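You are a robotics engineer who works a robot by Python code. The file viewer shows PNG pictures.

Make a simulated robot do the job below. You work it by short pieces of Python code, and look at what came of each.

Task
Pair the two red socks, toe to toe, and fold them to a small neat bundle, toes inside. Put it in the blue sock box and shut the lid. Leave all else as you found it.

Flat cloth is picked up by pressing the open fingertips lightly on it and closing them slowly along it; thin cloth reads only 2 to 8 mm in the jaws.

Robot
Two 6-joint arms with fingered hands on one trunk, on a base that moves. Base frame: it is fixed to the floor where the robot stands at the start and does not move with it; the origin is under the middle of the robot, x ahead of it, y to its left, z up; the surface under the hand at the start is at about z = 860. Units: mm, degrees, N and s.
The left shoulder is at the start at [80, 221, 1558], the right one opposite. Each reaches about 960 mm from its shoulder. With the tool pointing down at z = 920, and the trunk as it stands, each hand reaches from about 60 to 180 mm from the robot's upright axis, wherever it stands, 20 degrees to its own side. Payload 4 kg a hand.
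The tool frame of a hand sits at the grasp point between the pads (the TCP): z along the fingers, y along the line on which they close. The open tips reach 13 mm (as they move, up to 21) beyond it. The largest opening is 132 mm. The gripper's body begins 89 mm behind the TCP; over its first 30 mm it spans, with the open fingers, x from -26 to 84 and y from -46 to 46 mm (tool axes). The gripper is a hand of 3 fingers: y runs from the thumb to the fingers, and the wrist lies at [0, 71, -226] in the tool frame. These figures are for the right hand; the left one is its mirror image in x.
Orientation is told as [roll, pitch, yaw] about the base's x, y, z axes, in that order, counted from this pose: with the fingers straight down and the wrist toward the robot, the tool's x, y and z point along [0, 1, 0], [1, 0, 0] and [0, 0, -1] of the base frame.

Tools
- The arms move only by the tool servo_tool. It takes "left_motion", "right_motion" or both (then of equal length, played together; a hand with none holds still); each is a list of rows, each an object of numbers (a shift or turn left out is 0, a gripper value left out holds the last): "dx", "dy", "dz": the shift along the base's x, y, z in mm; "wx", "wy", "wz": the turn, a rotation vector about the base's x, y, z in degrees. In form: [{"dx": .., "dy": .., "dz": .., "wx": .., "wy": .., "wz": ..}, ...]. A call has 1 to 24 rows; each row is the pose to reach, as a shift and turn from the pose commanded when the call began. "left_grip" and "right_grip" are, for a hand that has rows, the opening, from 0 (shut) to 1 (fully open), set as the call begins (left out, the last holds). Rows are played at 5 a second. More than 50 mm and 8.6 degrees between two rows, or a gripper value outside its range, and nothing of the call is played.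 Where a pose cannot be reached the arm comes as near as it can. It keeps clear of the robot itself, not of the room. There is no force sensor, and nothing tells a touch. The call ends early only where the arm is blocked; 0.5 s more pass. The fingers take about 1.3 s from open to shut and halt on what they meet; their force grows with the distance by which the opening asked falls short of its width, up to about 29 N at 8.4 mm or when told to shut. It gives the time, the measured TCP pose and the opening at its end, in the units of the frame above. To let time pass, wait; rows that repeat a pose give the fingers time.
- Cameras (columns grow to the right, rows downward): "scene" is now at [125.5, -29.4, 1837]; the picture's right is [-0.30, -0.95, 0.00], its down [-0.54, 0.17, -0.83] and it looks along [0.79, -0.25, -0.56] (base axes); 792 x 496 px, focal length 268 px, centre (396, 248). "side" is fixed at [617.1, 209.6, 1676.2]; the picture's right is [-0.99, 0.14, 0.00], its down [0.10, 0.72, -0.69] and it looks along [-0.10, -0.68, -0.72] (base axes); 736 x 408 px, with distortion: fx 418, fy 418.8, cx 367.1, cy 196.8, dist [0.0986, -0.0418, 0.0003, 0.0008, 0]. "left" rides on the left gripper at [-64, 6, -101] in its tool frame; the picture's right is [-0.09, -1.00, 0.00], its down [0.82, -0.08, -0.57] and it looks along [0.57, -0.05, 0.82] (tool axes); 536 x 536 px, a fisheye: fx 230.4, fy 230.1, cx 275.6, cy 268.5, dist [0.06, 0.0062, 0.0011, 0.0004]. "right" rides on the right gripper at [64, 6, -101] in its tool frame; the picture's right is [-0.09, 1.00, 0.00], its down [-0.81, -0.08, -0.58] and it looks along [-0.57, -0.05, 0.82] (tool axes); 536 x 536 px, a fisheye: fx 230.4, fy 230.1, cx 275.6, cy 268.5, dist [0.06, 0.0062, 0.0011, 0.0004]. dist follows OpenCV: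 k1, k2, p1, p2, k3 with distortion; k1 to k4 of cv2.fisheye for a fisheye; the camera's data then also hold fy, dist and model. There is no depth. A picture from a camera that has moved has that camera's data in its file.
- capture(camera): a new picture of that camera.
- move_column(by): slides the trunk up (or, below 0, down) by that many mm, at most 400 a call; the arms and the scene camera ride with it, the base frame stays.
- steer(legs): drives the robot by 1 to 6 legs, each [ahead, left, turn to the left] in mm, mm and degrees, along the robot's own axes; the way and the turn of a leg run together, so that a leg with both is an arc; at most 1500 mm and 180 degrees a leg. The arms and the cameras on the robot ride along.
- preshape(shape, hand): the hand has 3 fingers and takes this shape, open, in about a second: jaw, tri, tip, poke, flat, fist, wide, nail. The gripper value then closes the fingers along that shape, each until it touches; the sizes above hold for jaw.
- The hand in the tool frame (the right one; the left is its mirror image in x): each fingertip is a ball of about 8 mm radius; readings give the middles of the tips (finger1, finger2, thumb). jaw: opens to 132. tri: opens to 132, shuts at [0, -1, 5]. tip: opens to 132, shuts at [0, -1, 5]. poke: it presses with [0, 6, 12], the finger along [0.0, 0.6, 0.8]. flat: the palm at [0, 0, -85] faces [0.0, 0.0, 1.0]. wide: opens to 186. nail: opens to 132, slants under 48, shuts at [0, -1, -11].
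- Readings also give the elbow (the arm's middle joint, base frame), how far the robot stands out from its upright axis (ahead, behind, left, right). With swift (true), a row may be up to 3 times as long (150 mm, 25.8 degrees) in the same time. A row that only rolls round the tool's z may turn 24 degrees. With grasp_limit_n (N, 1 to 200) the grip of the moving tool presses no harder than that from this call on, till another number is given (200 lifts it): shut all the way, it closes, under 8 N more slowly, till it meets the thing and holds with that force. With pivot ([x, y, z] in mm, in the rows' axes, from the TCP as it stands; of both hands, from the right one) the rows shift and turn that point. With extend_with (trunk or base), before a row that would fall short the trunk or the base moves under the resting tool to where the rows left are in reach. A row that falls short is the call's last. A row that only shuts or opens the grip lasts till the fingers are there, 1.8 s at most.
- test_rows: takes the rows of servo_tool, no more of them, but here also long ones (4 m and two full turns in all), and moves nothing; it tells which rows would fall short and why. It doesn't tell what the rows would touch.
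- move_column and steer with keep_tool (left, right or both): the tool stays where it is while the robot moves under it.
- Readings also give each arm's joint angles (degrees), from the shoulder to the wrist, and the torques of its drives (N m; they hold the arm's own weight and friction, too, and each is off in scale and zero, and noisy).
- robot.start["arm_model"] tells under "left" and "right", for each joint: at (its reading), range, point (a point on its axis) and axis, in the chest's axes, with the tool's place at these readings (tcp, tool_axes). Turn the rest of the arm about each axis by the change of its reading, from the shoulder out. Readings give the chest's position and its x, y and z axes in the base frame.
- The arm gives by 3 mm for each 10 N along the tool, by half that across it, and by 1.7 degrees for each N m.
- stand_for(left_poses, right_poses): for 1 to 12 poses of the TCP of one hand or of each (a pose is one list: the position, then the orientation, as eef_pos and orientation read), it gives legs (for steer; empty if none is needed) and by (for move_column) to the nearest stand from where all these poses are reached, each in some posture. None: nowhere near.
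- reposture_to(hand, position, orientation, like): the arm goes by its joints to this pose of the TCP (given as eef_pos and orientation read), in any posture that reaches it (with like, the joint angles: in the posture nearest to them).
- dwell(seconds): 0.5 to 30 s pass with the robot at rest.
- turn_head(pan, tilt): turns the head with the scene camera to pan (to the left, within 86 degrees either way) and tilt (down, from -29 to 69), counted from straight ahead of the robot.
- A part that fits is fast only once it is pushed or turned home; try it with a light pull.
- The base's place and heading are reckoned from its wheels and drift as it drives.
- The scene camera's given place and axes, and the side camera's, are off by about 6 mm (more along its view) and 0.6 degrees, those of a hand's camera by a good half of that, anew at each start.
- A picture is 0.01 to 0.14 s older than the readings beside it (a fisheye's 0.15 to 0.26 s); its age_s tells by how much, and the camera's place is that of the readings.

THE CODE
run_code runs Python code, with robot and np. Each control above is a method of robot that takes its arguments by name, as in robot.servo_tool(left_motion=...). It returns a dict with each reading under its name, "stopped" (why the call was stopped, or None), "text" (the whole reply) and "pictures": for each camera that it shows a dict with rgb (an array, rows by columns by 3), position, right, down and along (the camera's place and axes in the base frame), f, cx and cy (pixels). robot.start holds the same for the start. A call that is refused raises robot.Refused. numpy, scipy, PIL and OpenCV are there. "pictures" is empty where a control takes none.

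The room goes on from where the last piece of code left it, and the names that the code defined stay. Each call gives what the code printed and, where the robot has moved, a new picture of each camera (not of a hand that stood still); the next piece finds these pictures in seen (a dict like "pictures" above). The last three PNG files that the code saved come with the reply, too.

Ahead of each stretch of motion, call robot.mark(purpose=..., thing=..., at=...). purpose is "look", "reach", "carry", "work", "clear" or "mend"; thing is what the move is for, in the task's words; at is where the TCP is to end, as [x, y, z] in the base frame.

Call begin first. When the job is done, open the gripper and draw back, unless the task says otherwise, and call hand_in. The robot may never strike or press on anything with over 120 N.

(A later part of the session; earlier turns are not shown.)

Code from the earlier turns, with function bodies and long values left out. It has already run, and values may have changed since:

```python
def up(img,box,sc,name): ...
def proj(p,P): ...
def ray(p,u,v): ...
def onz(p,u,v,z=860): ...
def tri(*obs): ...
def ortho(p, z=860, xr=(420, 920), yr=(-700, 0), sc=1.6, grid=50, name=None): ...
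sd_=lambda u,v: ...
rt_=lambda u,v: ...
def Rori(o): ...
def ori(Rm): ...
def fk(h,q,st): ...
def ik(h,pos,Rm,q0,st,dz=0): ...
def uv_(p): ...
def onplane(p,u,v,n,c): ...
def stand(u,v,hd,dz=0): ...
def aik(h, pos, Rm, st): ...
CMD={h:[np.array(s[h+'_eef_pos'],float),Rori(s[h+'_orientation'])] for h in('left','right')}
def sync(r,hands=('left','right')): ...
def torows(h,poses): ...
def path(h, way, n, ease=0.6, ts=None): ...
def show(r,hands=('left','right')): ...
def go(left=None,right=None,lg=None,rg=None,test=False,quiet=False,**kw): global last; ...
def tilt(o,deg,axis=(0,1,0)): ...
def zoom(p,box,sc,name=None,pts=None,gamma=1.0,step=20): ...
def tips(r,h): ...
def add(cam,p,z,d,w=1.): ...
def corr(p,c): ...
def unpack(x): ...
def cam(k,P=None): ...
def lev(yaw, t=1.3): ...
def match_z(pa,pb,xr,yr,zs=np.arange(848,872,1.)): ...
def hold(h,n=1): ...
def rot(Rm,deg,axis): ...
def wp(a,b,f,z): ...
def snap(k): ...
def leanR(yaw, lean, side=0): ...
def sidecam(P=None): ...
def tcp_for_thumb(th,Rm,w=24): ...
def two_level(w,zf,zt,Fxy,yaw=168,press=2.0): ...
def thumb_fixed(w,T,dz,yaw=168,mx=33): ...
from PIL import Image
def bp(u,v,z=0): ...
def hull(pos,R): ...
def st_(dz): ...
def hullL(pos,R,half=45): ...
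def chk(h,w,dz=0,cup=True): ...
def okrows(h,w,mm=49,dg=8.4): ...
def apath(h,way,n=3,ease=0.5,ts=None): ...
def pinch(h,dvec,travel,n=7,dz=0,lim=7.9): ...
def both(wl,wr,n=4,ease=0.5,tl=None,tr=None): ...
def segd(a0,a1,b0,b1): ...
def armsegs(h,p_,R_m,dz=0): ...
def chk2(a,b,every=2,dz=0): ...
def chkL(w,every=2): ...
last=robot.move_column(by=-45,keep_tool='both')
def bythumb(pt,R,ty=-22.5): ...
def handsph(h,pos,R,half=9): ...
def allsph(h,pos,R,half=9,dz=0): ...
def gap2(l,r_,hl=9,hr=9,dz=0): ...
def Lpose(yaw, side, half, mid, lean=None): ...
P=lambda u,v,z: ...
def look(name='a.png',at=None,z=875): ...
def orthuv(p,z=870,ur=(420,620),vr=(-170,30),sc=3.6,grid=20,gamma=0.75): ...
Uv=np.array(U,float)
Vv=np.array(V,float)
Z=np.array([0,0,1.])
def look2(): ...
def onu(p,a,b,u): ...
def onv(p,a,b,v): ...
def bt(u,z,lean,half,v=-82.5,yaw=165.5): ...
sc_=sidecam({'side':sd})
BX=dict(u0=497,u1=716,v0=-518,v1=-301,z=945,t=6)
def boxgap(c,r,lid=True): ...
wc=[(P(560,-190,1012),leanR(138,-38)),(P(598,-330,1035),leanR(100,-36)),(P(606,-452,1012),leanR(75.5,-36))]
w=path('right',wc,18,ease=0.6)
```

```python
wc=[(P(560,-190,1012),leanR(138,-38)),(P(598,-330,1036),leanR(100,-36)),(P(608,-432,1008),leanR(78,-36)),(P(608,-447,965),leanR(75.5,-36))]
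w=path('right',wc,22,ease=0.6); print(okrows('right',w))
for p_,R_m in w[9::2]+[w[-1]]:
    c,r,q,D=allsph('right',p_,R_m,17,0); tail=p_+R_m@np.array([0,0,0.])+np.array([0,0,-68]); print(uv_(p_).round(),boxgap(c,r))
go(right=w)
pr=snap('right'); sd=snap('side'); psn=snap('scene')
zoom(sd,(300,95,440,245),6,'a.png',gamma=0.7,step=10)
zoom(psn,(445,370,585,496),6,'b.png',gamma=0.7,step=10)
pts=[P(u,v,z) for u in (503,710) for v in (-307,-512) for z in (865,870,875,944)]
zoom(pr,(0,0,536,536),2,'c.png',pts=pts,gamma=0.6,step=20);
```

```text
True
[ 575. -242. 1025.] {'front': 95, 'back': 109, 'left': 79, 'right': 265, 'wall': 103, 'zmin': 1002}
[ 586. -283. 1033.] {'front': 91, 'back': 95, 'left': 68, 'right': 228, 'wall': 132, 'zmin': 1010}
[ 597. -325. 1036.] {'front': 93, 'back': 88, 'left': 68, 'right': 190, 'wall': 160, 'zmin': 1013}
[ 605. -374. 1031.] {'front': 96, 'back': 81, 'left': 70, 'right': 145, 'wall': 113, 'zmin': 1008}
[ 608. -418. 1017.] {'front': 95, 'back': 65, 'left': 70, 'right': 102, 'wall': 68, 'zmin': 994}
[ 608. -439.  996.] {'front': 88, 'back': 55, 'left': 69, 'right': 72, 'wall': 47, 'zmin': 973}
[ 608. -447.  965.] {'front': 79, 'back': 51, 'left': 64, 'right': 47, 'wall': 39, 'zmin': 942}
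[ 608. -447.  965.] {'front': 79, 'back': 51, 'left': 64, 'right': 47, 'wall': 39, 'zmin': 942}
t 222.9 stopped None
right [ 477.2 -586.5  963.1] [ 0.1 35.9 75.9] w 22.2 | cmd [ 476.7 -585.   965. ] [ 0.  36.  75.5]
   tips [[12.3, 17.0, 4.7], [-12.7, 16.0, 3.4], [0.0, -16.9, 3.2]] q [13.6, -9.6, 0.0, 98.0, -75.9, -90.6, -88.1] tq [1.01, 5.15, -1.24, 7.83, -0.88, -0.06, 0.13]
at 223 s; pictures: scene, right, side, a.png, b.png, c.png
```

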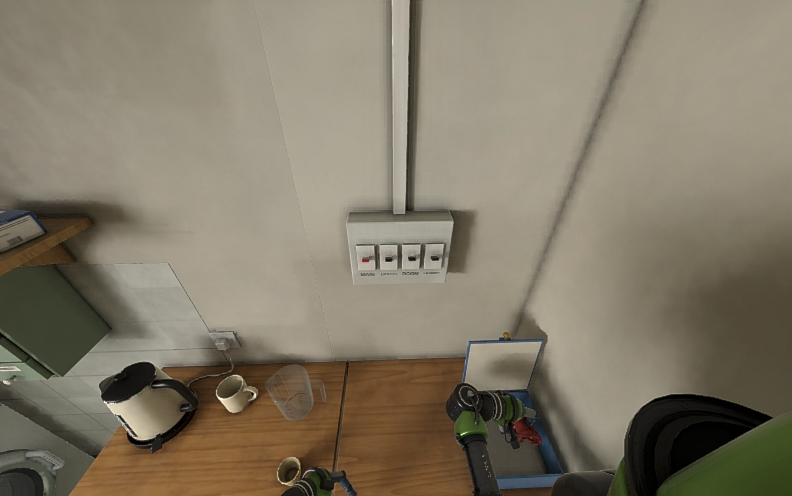

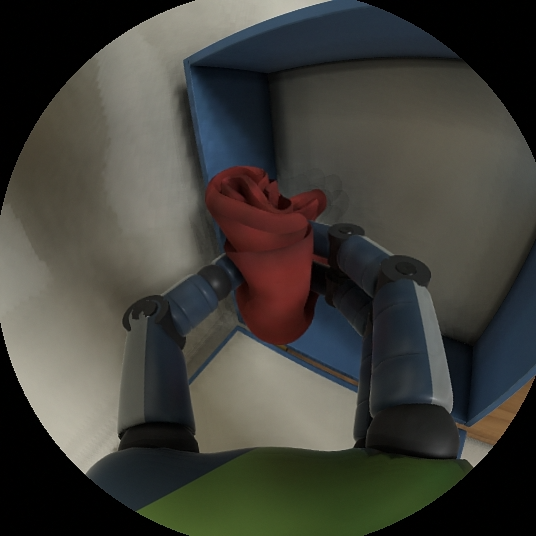

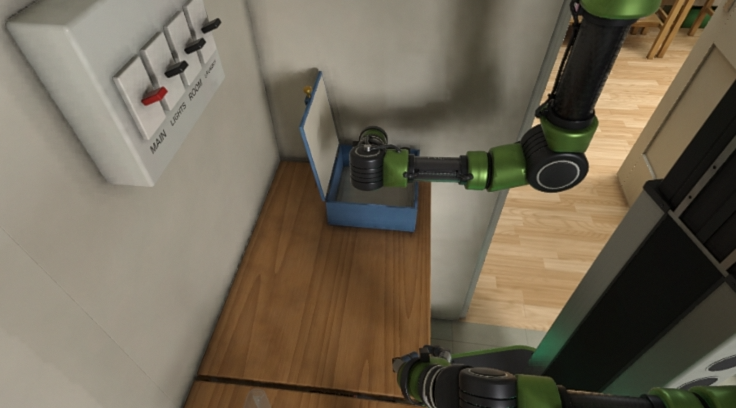

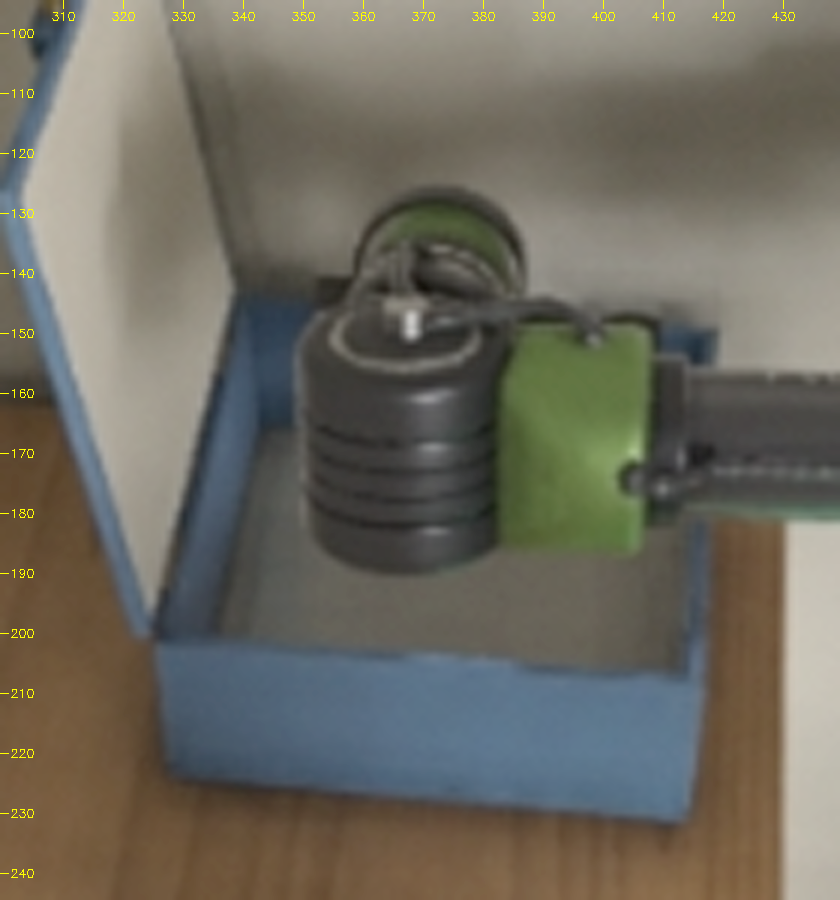

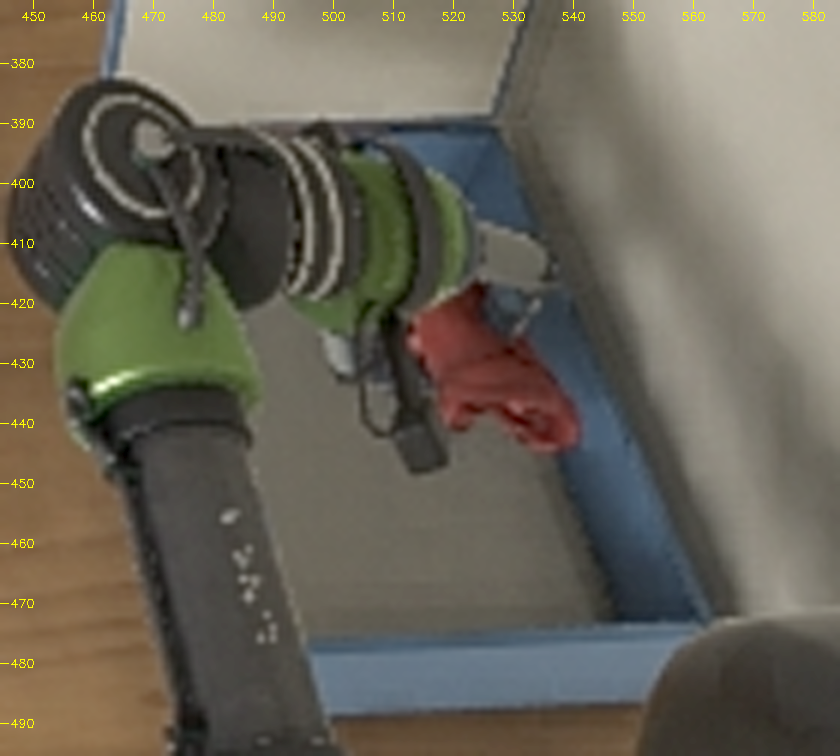

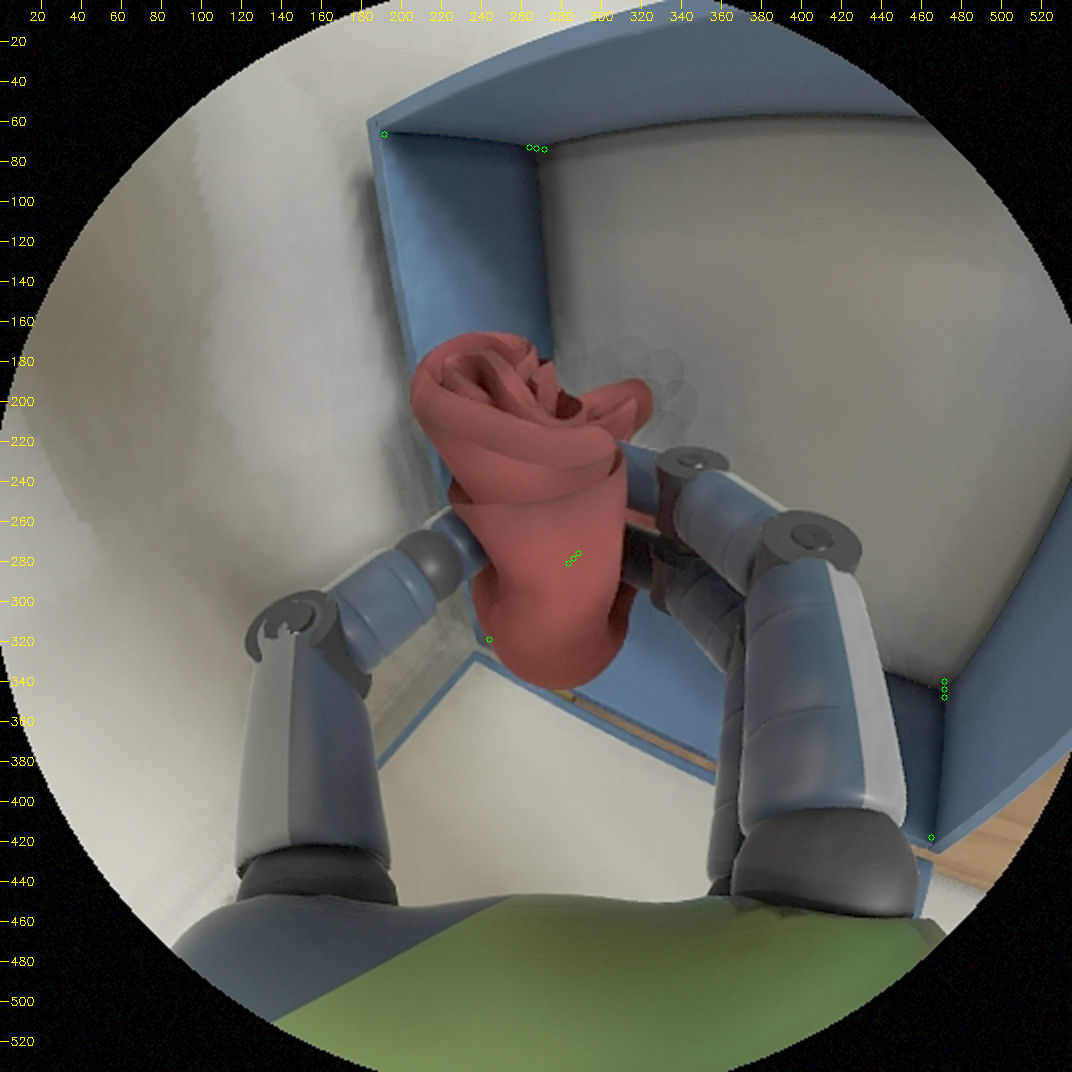

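```python
Rb=leanR(75.5,-36)
w=path('right',[(P(608,-449,936),Rb),(P(608,-440,915),Rb),(P(608,-421,902),Rb)],11,ease=0.4,ts=[0,0.33,0.66,1])
c,r,q,D=allsph('right',*w[-1],17,0); print(boxgap(c,r))
go(right=w)
print([uv_(t).round(1) for t in tips(last,'right')])
def look3():
    pr=snap('right'); psn=snap('scene'); sd=snap('side')
    acc=np.mean([pr['rgb'].astype(float)]+[snap('right')['rgb'].astype(float) for _ in range(2)],0); q=dict(pr); q['rgb']=np.clip(acc*1.3,0,255).astype(np.uint8)
    zoom(q,(130,110,410,370),3.6,'a.png',gamma=0.65)
    a=zoom(psn,(470,390,560,480),7,None,gamma=0.7,step=10); b=zoom(sd,(330,130,420,220),7,None,gamma=0.7,step=10)
    Image.fromarray(np.hstack([a,b])).save('b.png')
    return pr,psn,sd
pr,psn,sd=look3()
```

```text
{'front': 32, 'back': 53, 'left': 20, 'right': 53, 'wall': 65, 'zmin': 879}
t 225.9 stopped None
right [ 482.4 -564.4  900.5] [ 0.1 35.9 75.9] w 22.2 | cmd [ 483.2 -559.8  902. ] [ 0.  36.  75.5]
   tips [[12.3, 17.0, 4.7], [-12.7, 16.0, 3.4], [0.0, -16.9, 3.2]] q [9.4, -7.3, 0.0, 85.1, -75.1, -92.1, -76.8] tq [0.6, 5.38, -1.42, 6.74, -0.73, -0.43, 0.16]
[array([ 596. , -414.7,  886.7]), array([ 621. , -414.6,  888.3]), array([ 608.5, -441.2,  907.8])]
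at 226 s; pictures: scene, right, side, a.png, b.png
```

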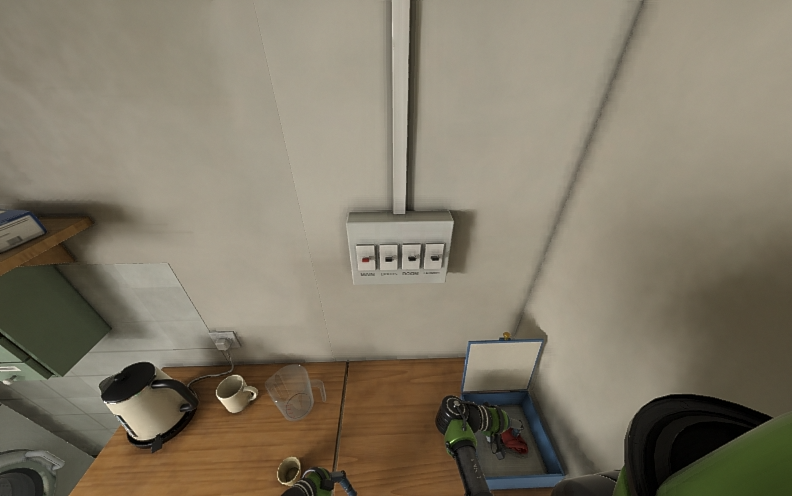

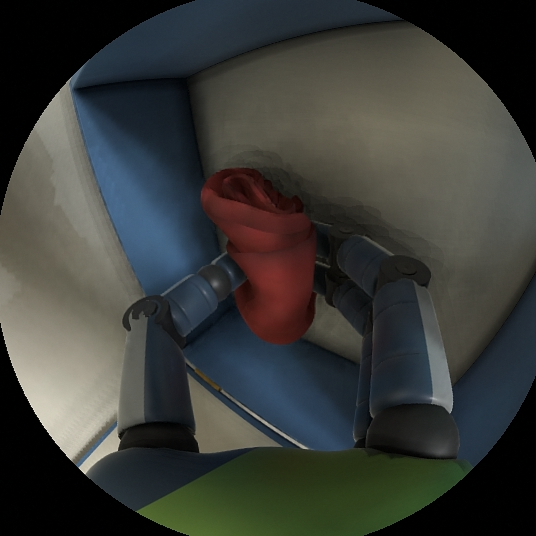

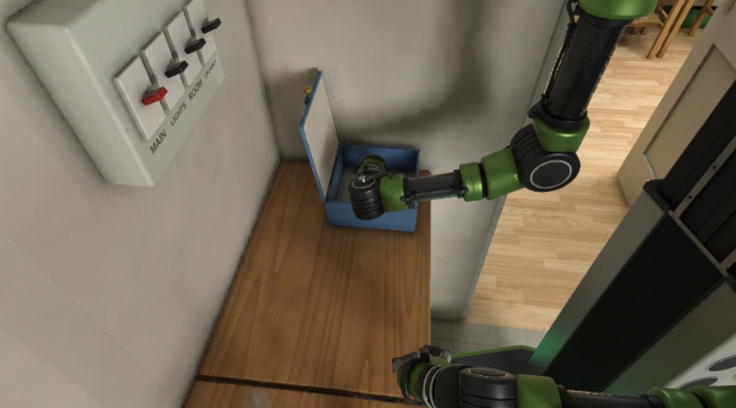

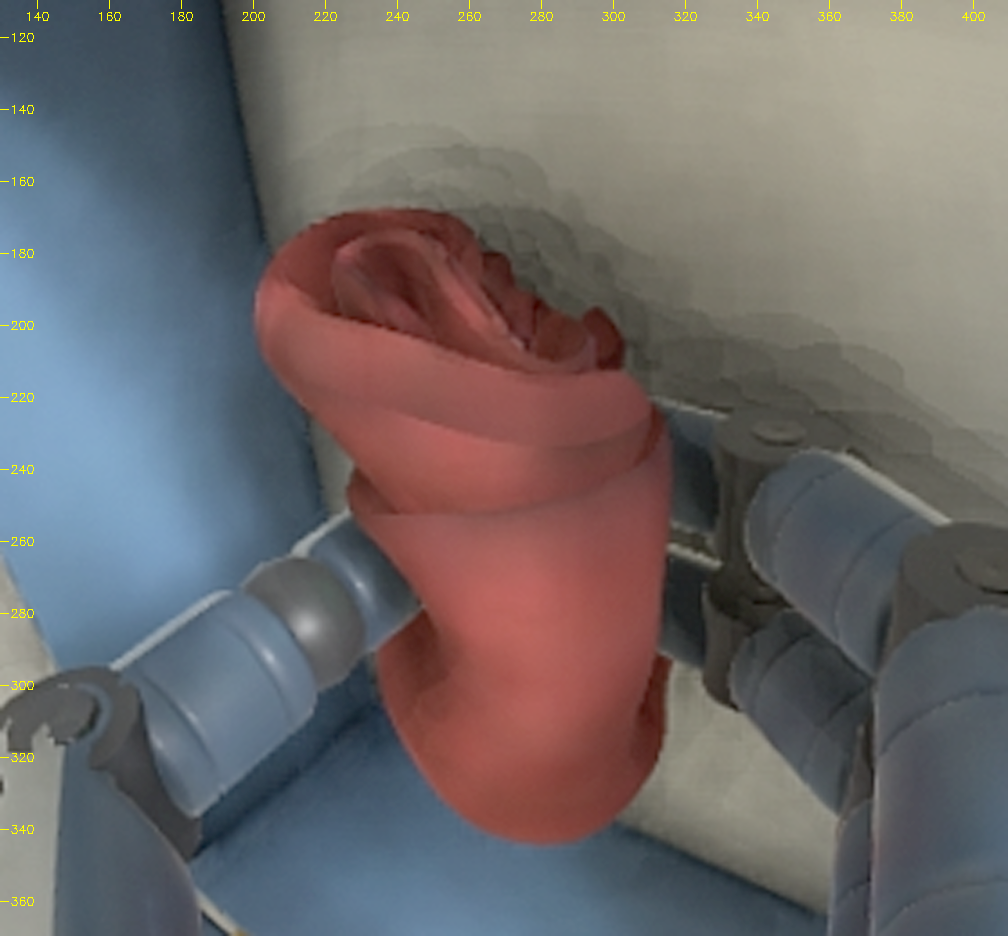

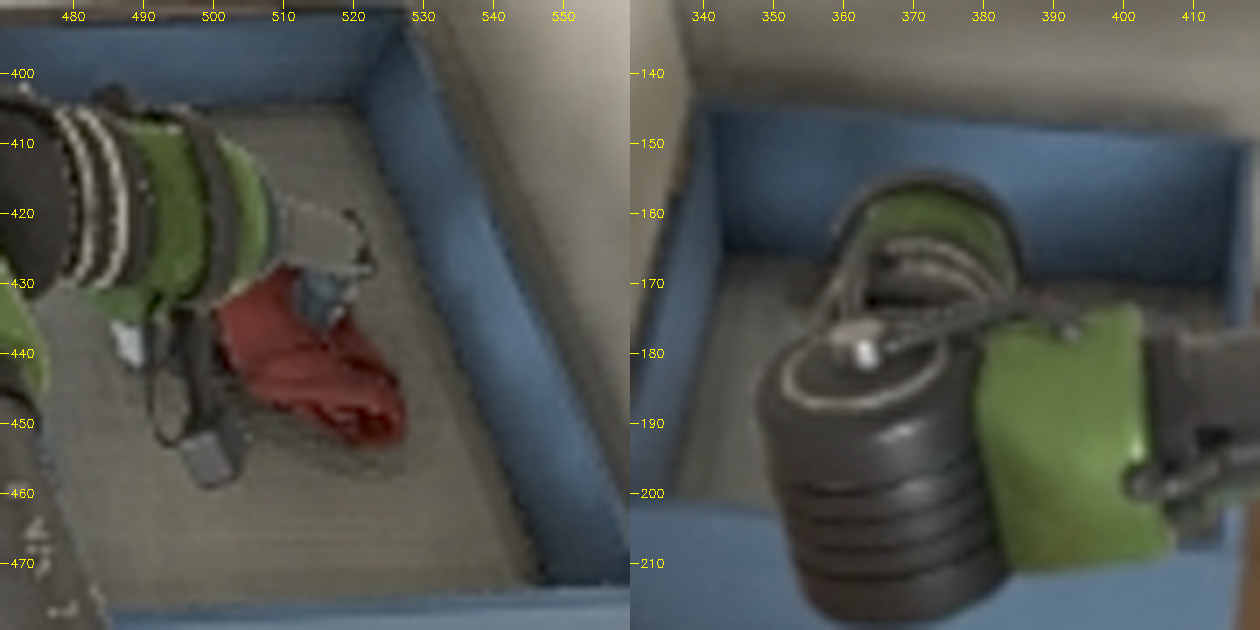

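```python
def bt2(v,z,lean,half,u=608):
    R_=leanR(75.5,lean); return (P(u,v,z)-R_@np.array([0,-half,4.2]),R_)
robot.mark(purpose='clear',thing='red sock bundle, in the blue sock box',at=list(map(float,P(608,-405,1000).round())))
for (v,z,ln,hf,g) in [(-437,905.5,-27.5,25.3,0.26),(-437,905.5,-19.5,35,0.405)]:
    tg=bt2(v,z,ln,hf); c,r,q,D=allsph('right',*tg,hf,0); print(boxgap(c,r))
    w=path('right',[tg],2,ease=0.0)
    go(right=w,rg=g,grasp_limit_n=200,quiet=True)
    print(last['right_gripper_width'],[uv_(t).round(1) for t in tips(last,'right')])
pr,psn,sd=look3()
```

```text
{'front': 36, 'back': 51, 'left': 24, 'right': 49, 'wall': 64, 'zmin': 873}
25.2 [array([ 597.2, -401.7,  883.6]), array([ 622.2, -403.5,  885.1]), array([ 610. , -436. ,  904.1])]
{'front': 42, 'back': 50, 'left': 20, 'right': 50, 'wall': 66, 'zmin': 873}
54.0 [array([ 597.3, -375.9,  882.2]), array([ 621.8, -376.7,  883.1]), array([ 609. , -443.1,  907.7])]
at 229 s; pictures: scene, right, side, a.png, b.png
```

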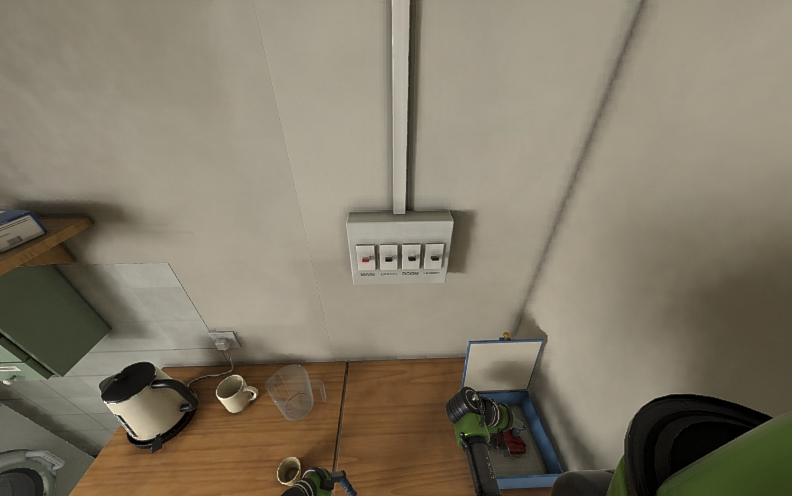

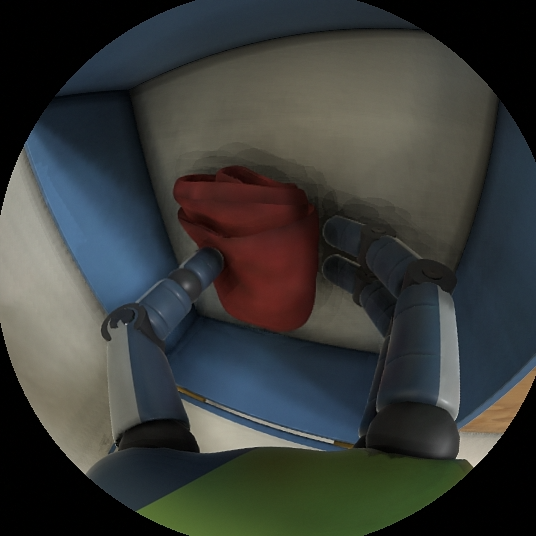

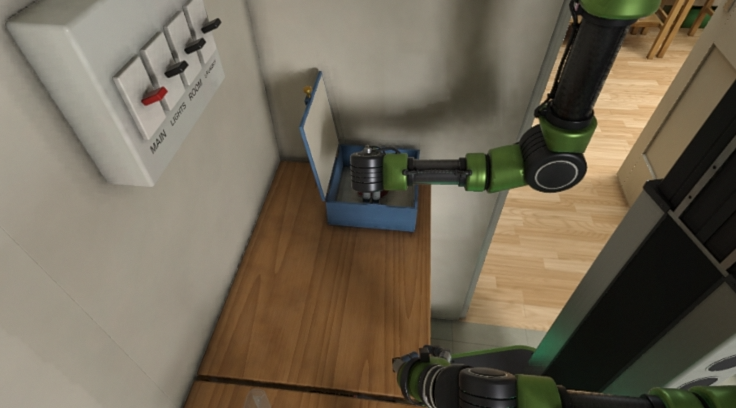

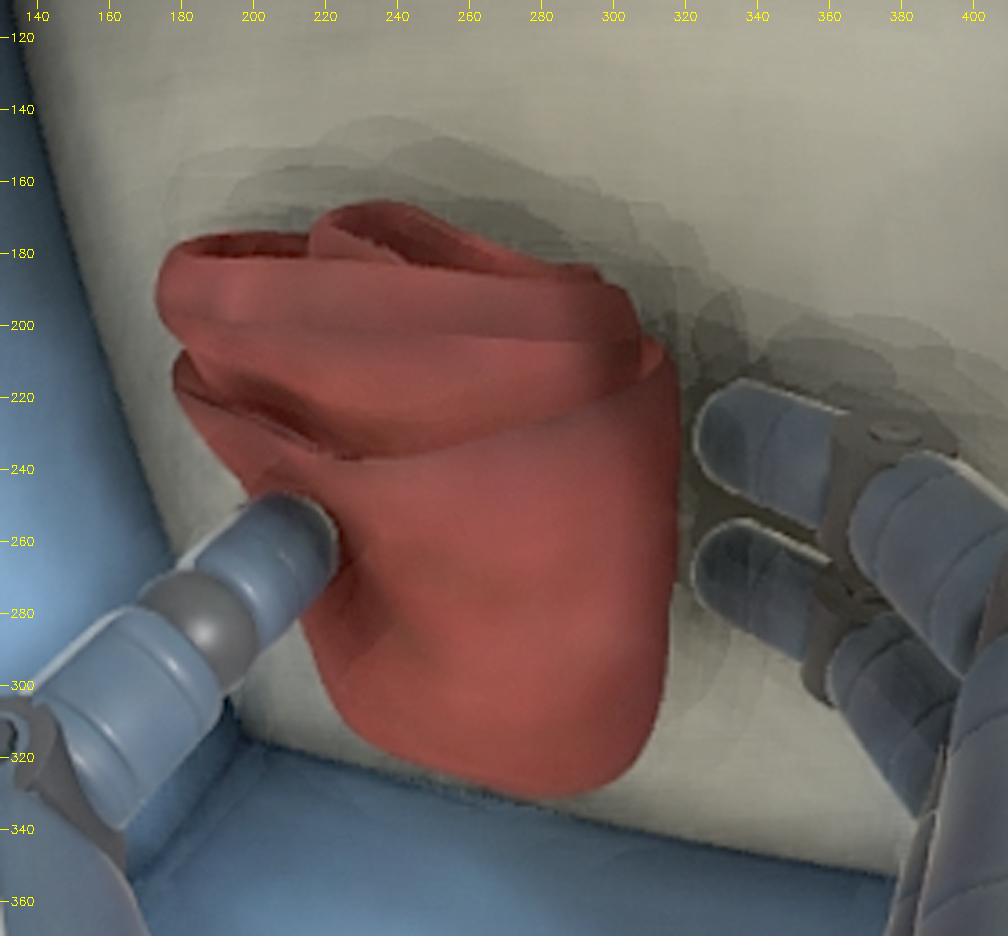

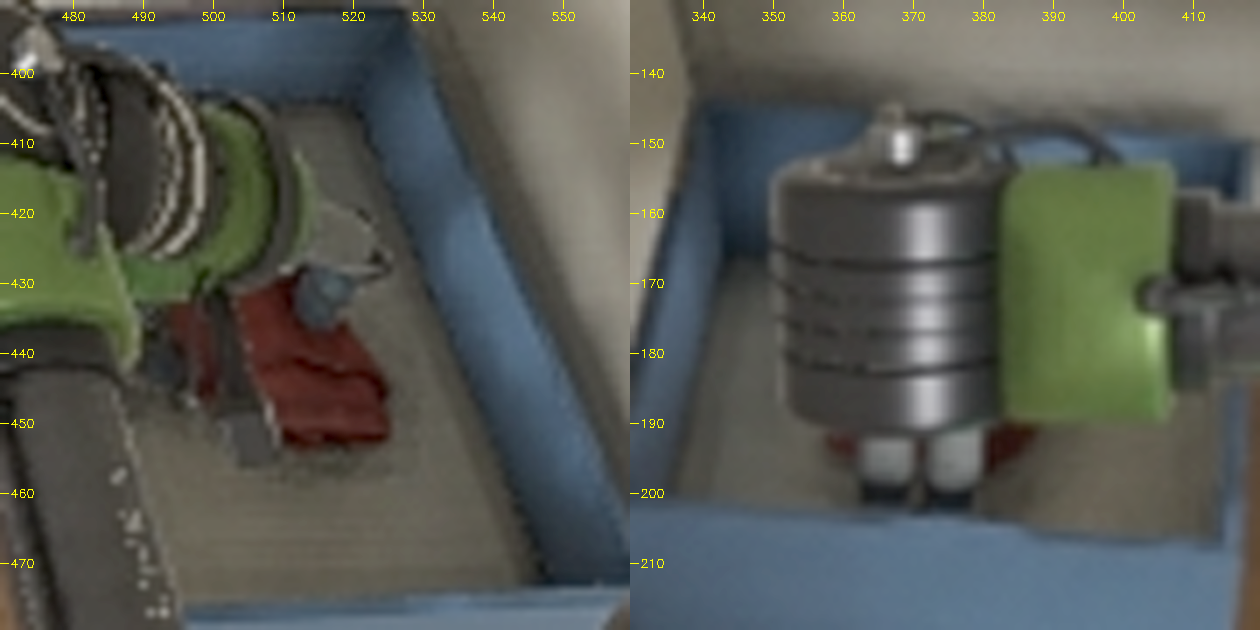

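```python
HU,HZ=716.,946.
def knob(th,r=232.,o=0.,v=-410):
    t=np.radians(th); return P(HU-r*np.cos(t)+o*np.sin(t),v,HZ+r*np.sin(t)+o*np.cos(t))
for yaw,lean in ((75.5,0),(75.5,15)):
  for th,sl in [(100,15),(100,30),(100,45),(80,35),(60,40),(40,45),(20,45),(0,45),(0,30),(0,60)]:
    R_=leanR(yaw,lean,sl); p_=knob(th)
    try:
        c,r,q,D=allsph('right',p_,R_,20,0); print(lean,th,sl,uv_(p_).round(),q.round(),round(D),'wall %.0f'%((c@Vv-r).min()+528))
    except Exception as e: print(th,sl,'fail')
for (u,v,z,ln,sl) in [(608,-398,935,-18,0),(600,-405,1030,-8,12),(610,-410,1100,0,30)]:
    c,r,q,D=allsph('right',P(u,v,z),leanR(75.5,ln,sl),35,0); print((u,v,z),q.round(),round(D),boxgap(c,r))
```

```text
0 100 15 [ 756. -410. 1174.] [  25.   16.    0.  117.  -39. -107. -115.] 438 wall 43
0 100 30 [ 756. -410. 1174.] [  27.    7.    0.  126.  -34.  -95. -105.] 396 wall 43
0 100 45 [ 756. -410. 1174.] [ 28.  -2.   0. 130. -31. -78. -94.] 373 wall 43
0 80 35 [ 676. -410. 1174.] [  31.   -7.    0.  140.  -30.  -90. -105.] 318 wall 43
0 60 40 [ 600. -410. 1147.] [  39.  -26.    0.  147.  -24.  -72. -102.] 278 wall 43
0 40 45 [ 538. -410. 1095.] [  54.  -43.    0.  143.  -13.  -45. -107.] 299 wall 43
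0 20 45 [ 498. -410. 1025.] [  70.  -47.    0.  133.    9.  -29. -134.] 357 wall 43
0 0 45 [ 484. -410.  946.] [  78.  -45.    0.  119.   34.  -21. -162.] 432 wall 43
0 0 30 [ 484. -410.  946.] [  56.  -42.    0.  124.  -23.  -37. -108.] 404 wall 43
0 0 60 [ 484. -410.  946.] [104. -43.   0. 109.  82. -41. 149.] 477 wall 43
15 100 15 [ 756. -410. 1174.] [  33.   19.    0.  116.  -21. -111. -116.] 447 wall 10
15 100 30 [ 756. -410. 1174.] [  36.   10.    0.  124.  -14.  -98. -110.] 404 wall 10
15 100 45 [ 756. -410. 1174.] [  39.    0.    0.  129.   -7.  -79. -105.] 380 wall 10
15 80 35 [ 676. -410. 1174.] [  43.   -4.    0.  138.   -8.  -93. -113.] 328 wall 10
15 60 40 [ 600. -410. 1147.] [  55.  -21.    0.  145.    3.  -78. -120.] 290 wall 10
15 40 45 [ 538. -410. 1095.] [  73.  -35.    0.  141.   21.  -61. -140.] 311 wall 10
15 20 45 [ 498. -410. 1025.] [  87.  -39.    0.  131.   36.  -55. -162.] 366 wall 10
15 0 45 [ 484. -410.  946.] [  93.  -37.    0.  117.   45.  -49. -178.] 439 wall 10
15 0 30 [ 484. -410.  946.] [  75.  -35.    0.  123.   13.  -51. -148.] 410 wall 10
15 0 60 [ 484. -410.  946.] [109. -35.   0. 108.  68. -61. 161.] 485 wall 10
(608, -398, 935) [ 14.  -9.   0. 101. -58. -92. -91.] 514 {'front': 75, 'back': 50, 'left': 17, 'right': 65, 'wall': 69, 'zmin': 911}
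(600, -405, 1030) [  23.  -16.    0.  125.  -46.  -90. -101.] 397 {'front': 105, 'back': 88, 'left': 89, 'right': 103, 'wall': 54, 'zmin': 1009}
(610, -410, 1100) [  34.  -21.    0.  139.  -29.  -79. -103.] 323 {'front': 167, 'back': 79, 'left': 151, 'right': 157, 'wall': 43, 'zmin': 1081}
at 229 s; pictures: none, as the robot has not moved
```

```python
p0,R0=CMD['right']; print(uv_(p0))
wl=[(p0+22*Z+7*Vv,R0),(P(610,-400,1000),leanR(75.5,-18,8)),(P(640,-400,1120),leanR(75.5,-18,32))]
w=path('right',wl,13,ease=0.6,ts=[0,0.22,0.55,1]); print(okrows('right',w))
for p_,R_m in w[::2]:
    c,r,q,D=allsph('right',p_,R_m,35,0); print(uv_(p_).round(),q.round(),round(D),boxgap(c,r))
r=go(right=w,test=True)
if 'every row is in reach' in r['text']:
    go(right=w)
    pr=snap('right'); psn=snap('scene'); sd=snap('side')
    zoom(pr,(0,0,536,536),2,'a.png',gamma=0.7,pts=[knob(100)]);
```

```text
[ 608.  -402.6  897.8]
True
[ 608. -401.  900.] [ 14.  -9.   0.  94. -59. -89. -85.] 545 {'front': 44, 'back': 50, 'left': 18, 'right': 53, 'wall': 68, 'zmin': 875}
[ 608. -396.  914.] [ 13.  -9.   0.  97. -59. -91. -87.] 534 {'front': 55, 'back': 51, 'left': 13, 'right': 60, 'wall': 73, 'zmin': 889}
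[ 609. -397.  946.] [ 13. -11.   0. 104. -59. -92. -89.] 501 {'front': 79, 'back': 61, 'left': 19, 'right': 71, 'wall': 71, 'zmin': 921}
[ 610. -400. 1000.] [ 14. -13.   0. 115. -58. -93. -93.] 450 {'front': 96, 'back': 72, 'left': 60, 'right': 91, 'wall': 67, 'zmin': 974}
[ 617. -401. 1050.] [ 14. -16.   0. 125. -58. -91. -90.] 401 {'front': 130, 'back': 68, 'left': 98, 'right': 126, 'wall': 66, 'zmin': 1023}
[ 630. -401. 1092.] [ 14. -17.   0. 131. -58. -89. -87.] 369 {'front': 169, 'back': 54, 'left': 134, 'right': 163, 'wall': 66, 'zmin': 1065}
[ 640. -400. 1120.] [ 14. -17.   0. 134. -58. -88. -86.] 351 {'front': 197, 'back': 43, 'left': 159, 'right': 188, 'wall': 67, 'zmin': 1092}
every row is in reach
right fingertips at the last pose, as now bent (base frame): [[525.0, -521.0, 1100.0], [544.0, -526.0, 1113.0], [506.0, -585.0, 1126.0]]
t 231.9 stopped None
right [ 520.6 -550.8 1119.9] [-33.3  15.   65.7] w 53.5 | cmd [ 519.5 -547.5 1120. ] [-33.3  15.2  65.7]
   tips [[12.0, 34.6, 5.3], [-12.5, 33.5, 4.9], [-0.5, -36.0, 4.6]] q [15.1, -17.3, 0.0, 134.7, -57.9, -87.4, -86.1] tq [0.66, 2.92, -1.26, 8.02, -0.69, 0.43, 0.24]
at 232 s; pictures: scene, right, side, a.png
```

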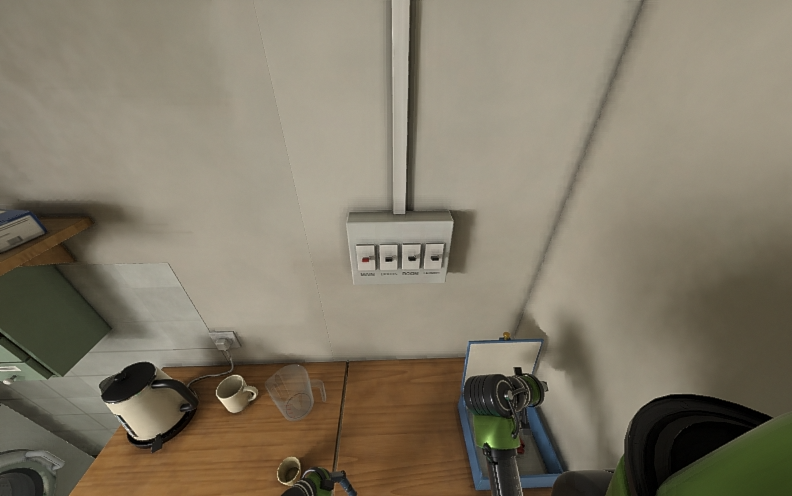

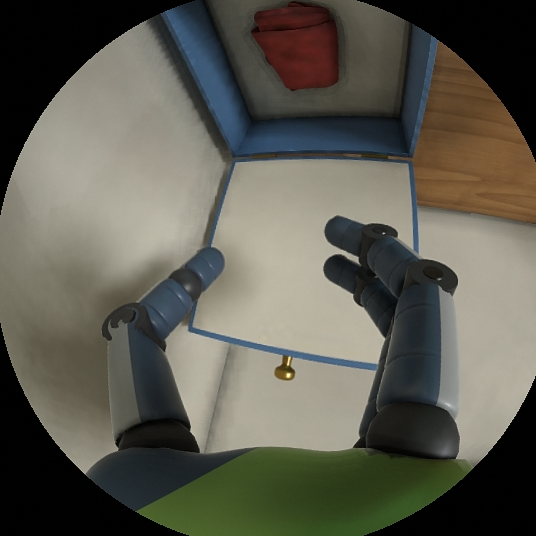

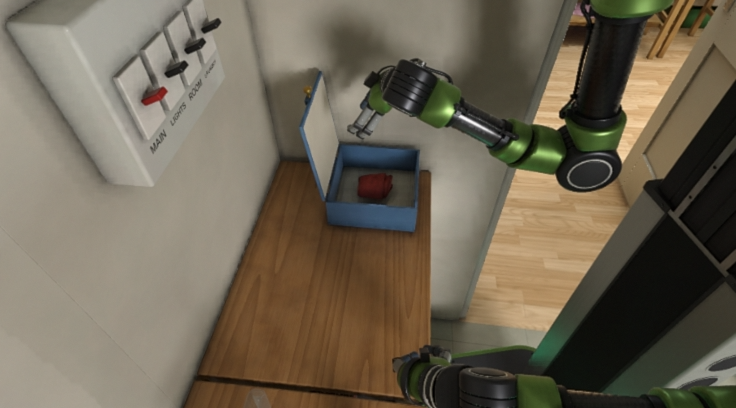

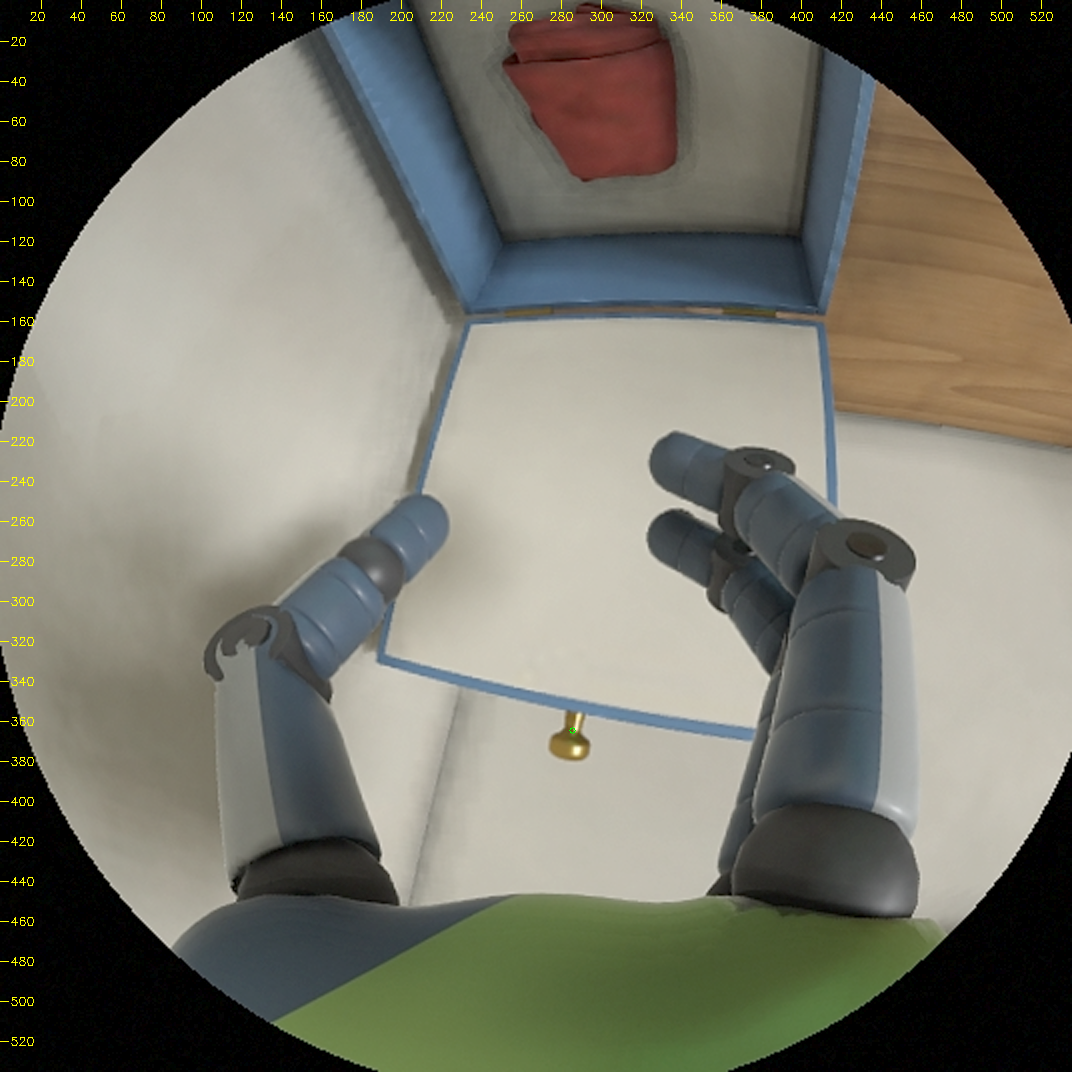

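```python
sc_=sidecam({'side':sd})
a=orthuv(pr,890,ur=(520,700),vr=(-510,-330),sc=4,gamma=0.6); b=orthuv(sc_,888,ur=(520,700),vr=(-510,-330),sc=4,gamma=0.6)
Image.fromarray(np.hstack([a,b])).save('a.png')
a=zoom(pr,(255,335,315,395),12,None,gamma=0.8,step=10); b=zoom(sd,(285,65,335,115),14.4,None,gamma=0.8,step=10)
Image.fromarray(np.hstack([a,b])).save('b.png')
prc=cam('right',{'right':pr})
for nm,p in (('raw',pr),('corr',prc)):
    X,e=tri((p,284.3,372.5),(sc_,307.5,89.3)); print(nm,'knob',uv_(X),e)
    X,e=tri((p,187.5,330.5),(sc_,321.5,71.5)); print(nm,'lid top right inner',uv_(X),e)
    print('rim back',[uv_(onz(p,*px,945)).round() for px in[(232,155),(412,155)]], 'lid bottom',[onu(p,*px,720) for px in [(232,158),(412,158)]])
    print('dist',np.linalg.norm(X-p['position']))
```

```text
raw knob [ 754.3 -408.2 1180.1] [2.1, 2.1]
raw lid top right inner [ 743.7 -514.  1162.9] [3.3, 3.3]
rim back [array([ 714., -520.,  945.]), array([ 714., -301.,  945.])] lid bottom [array([ 720., -523.,  944.]), array([ 720., -300.,  943.])]
dist 253.26018147851224
corr knob [ 754.9 -408.9 1178.1] [0.8, 0.8]
corr lid top right inner [ 744.7 -515.1 1160.7] [1.8, 1.8]
rim back [array([ 711., -517.,  945.]), array([ 713., -301.,  945.])] lid bottom [array([ 720., -522.,  940.]), array([ 720., -299.,  942.])]
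dist 253.6455077587129
at 232 s; pictures: a.png, b.png
```

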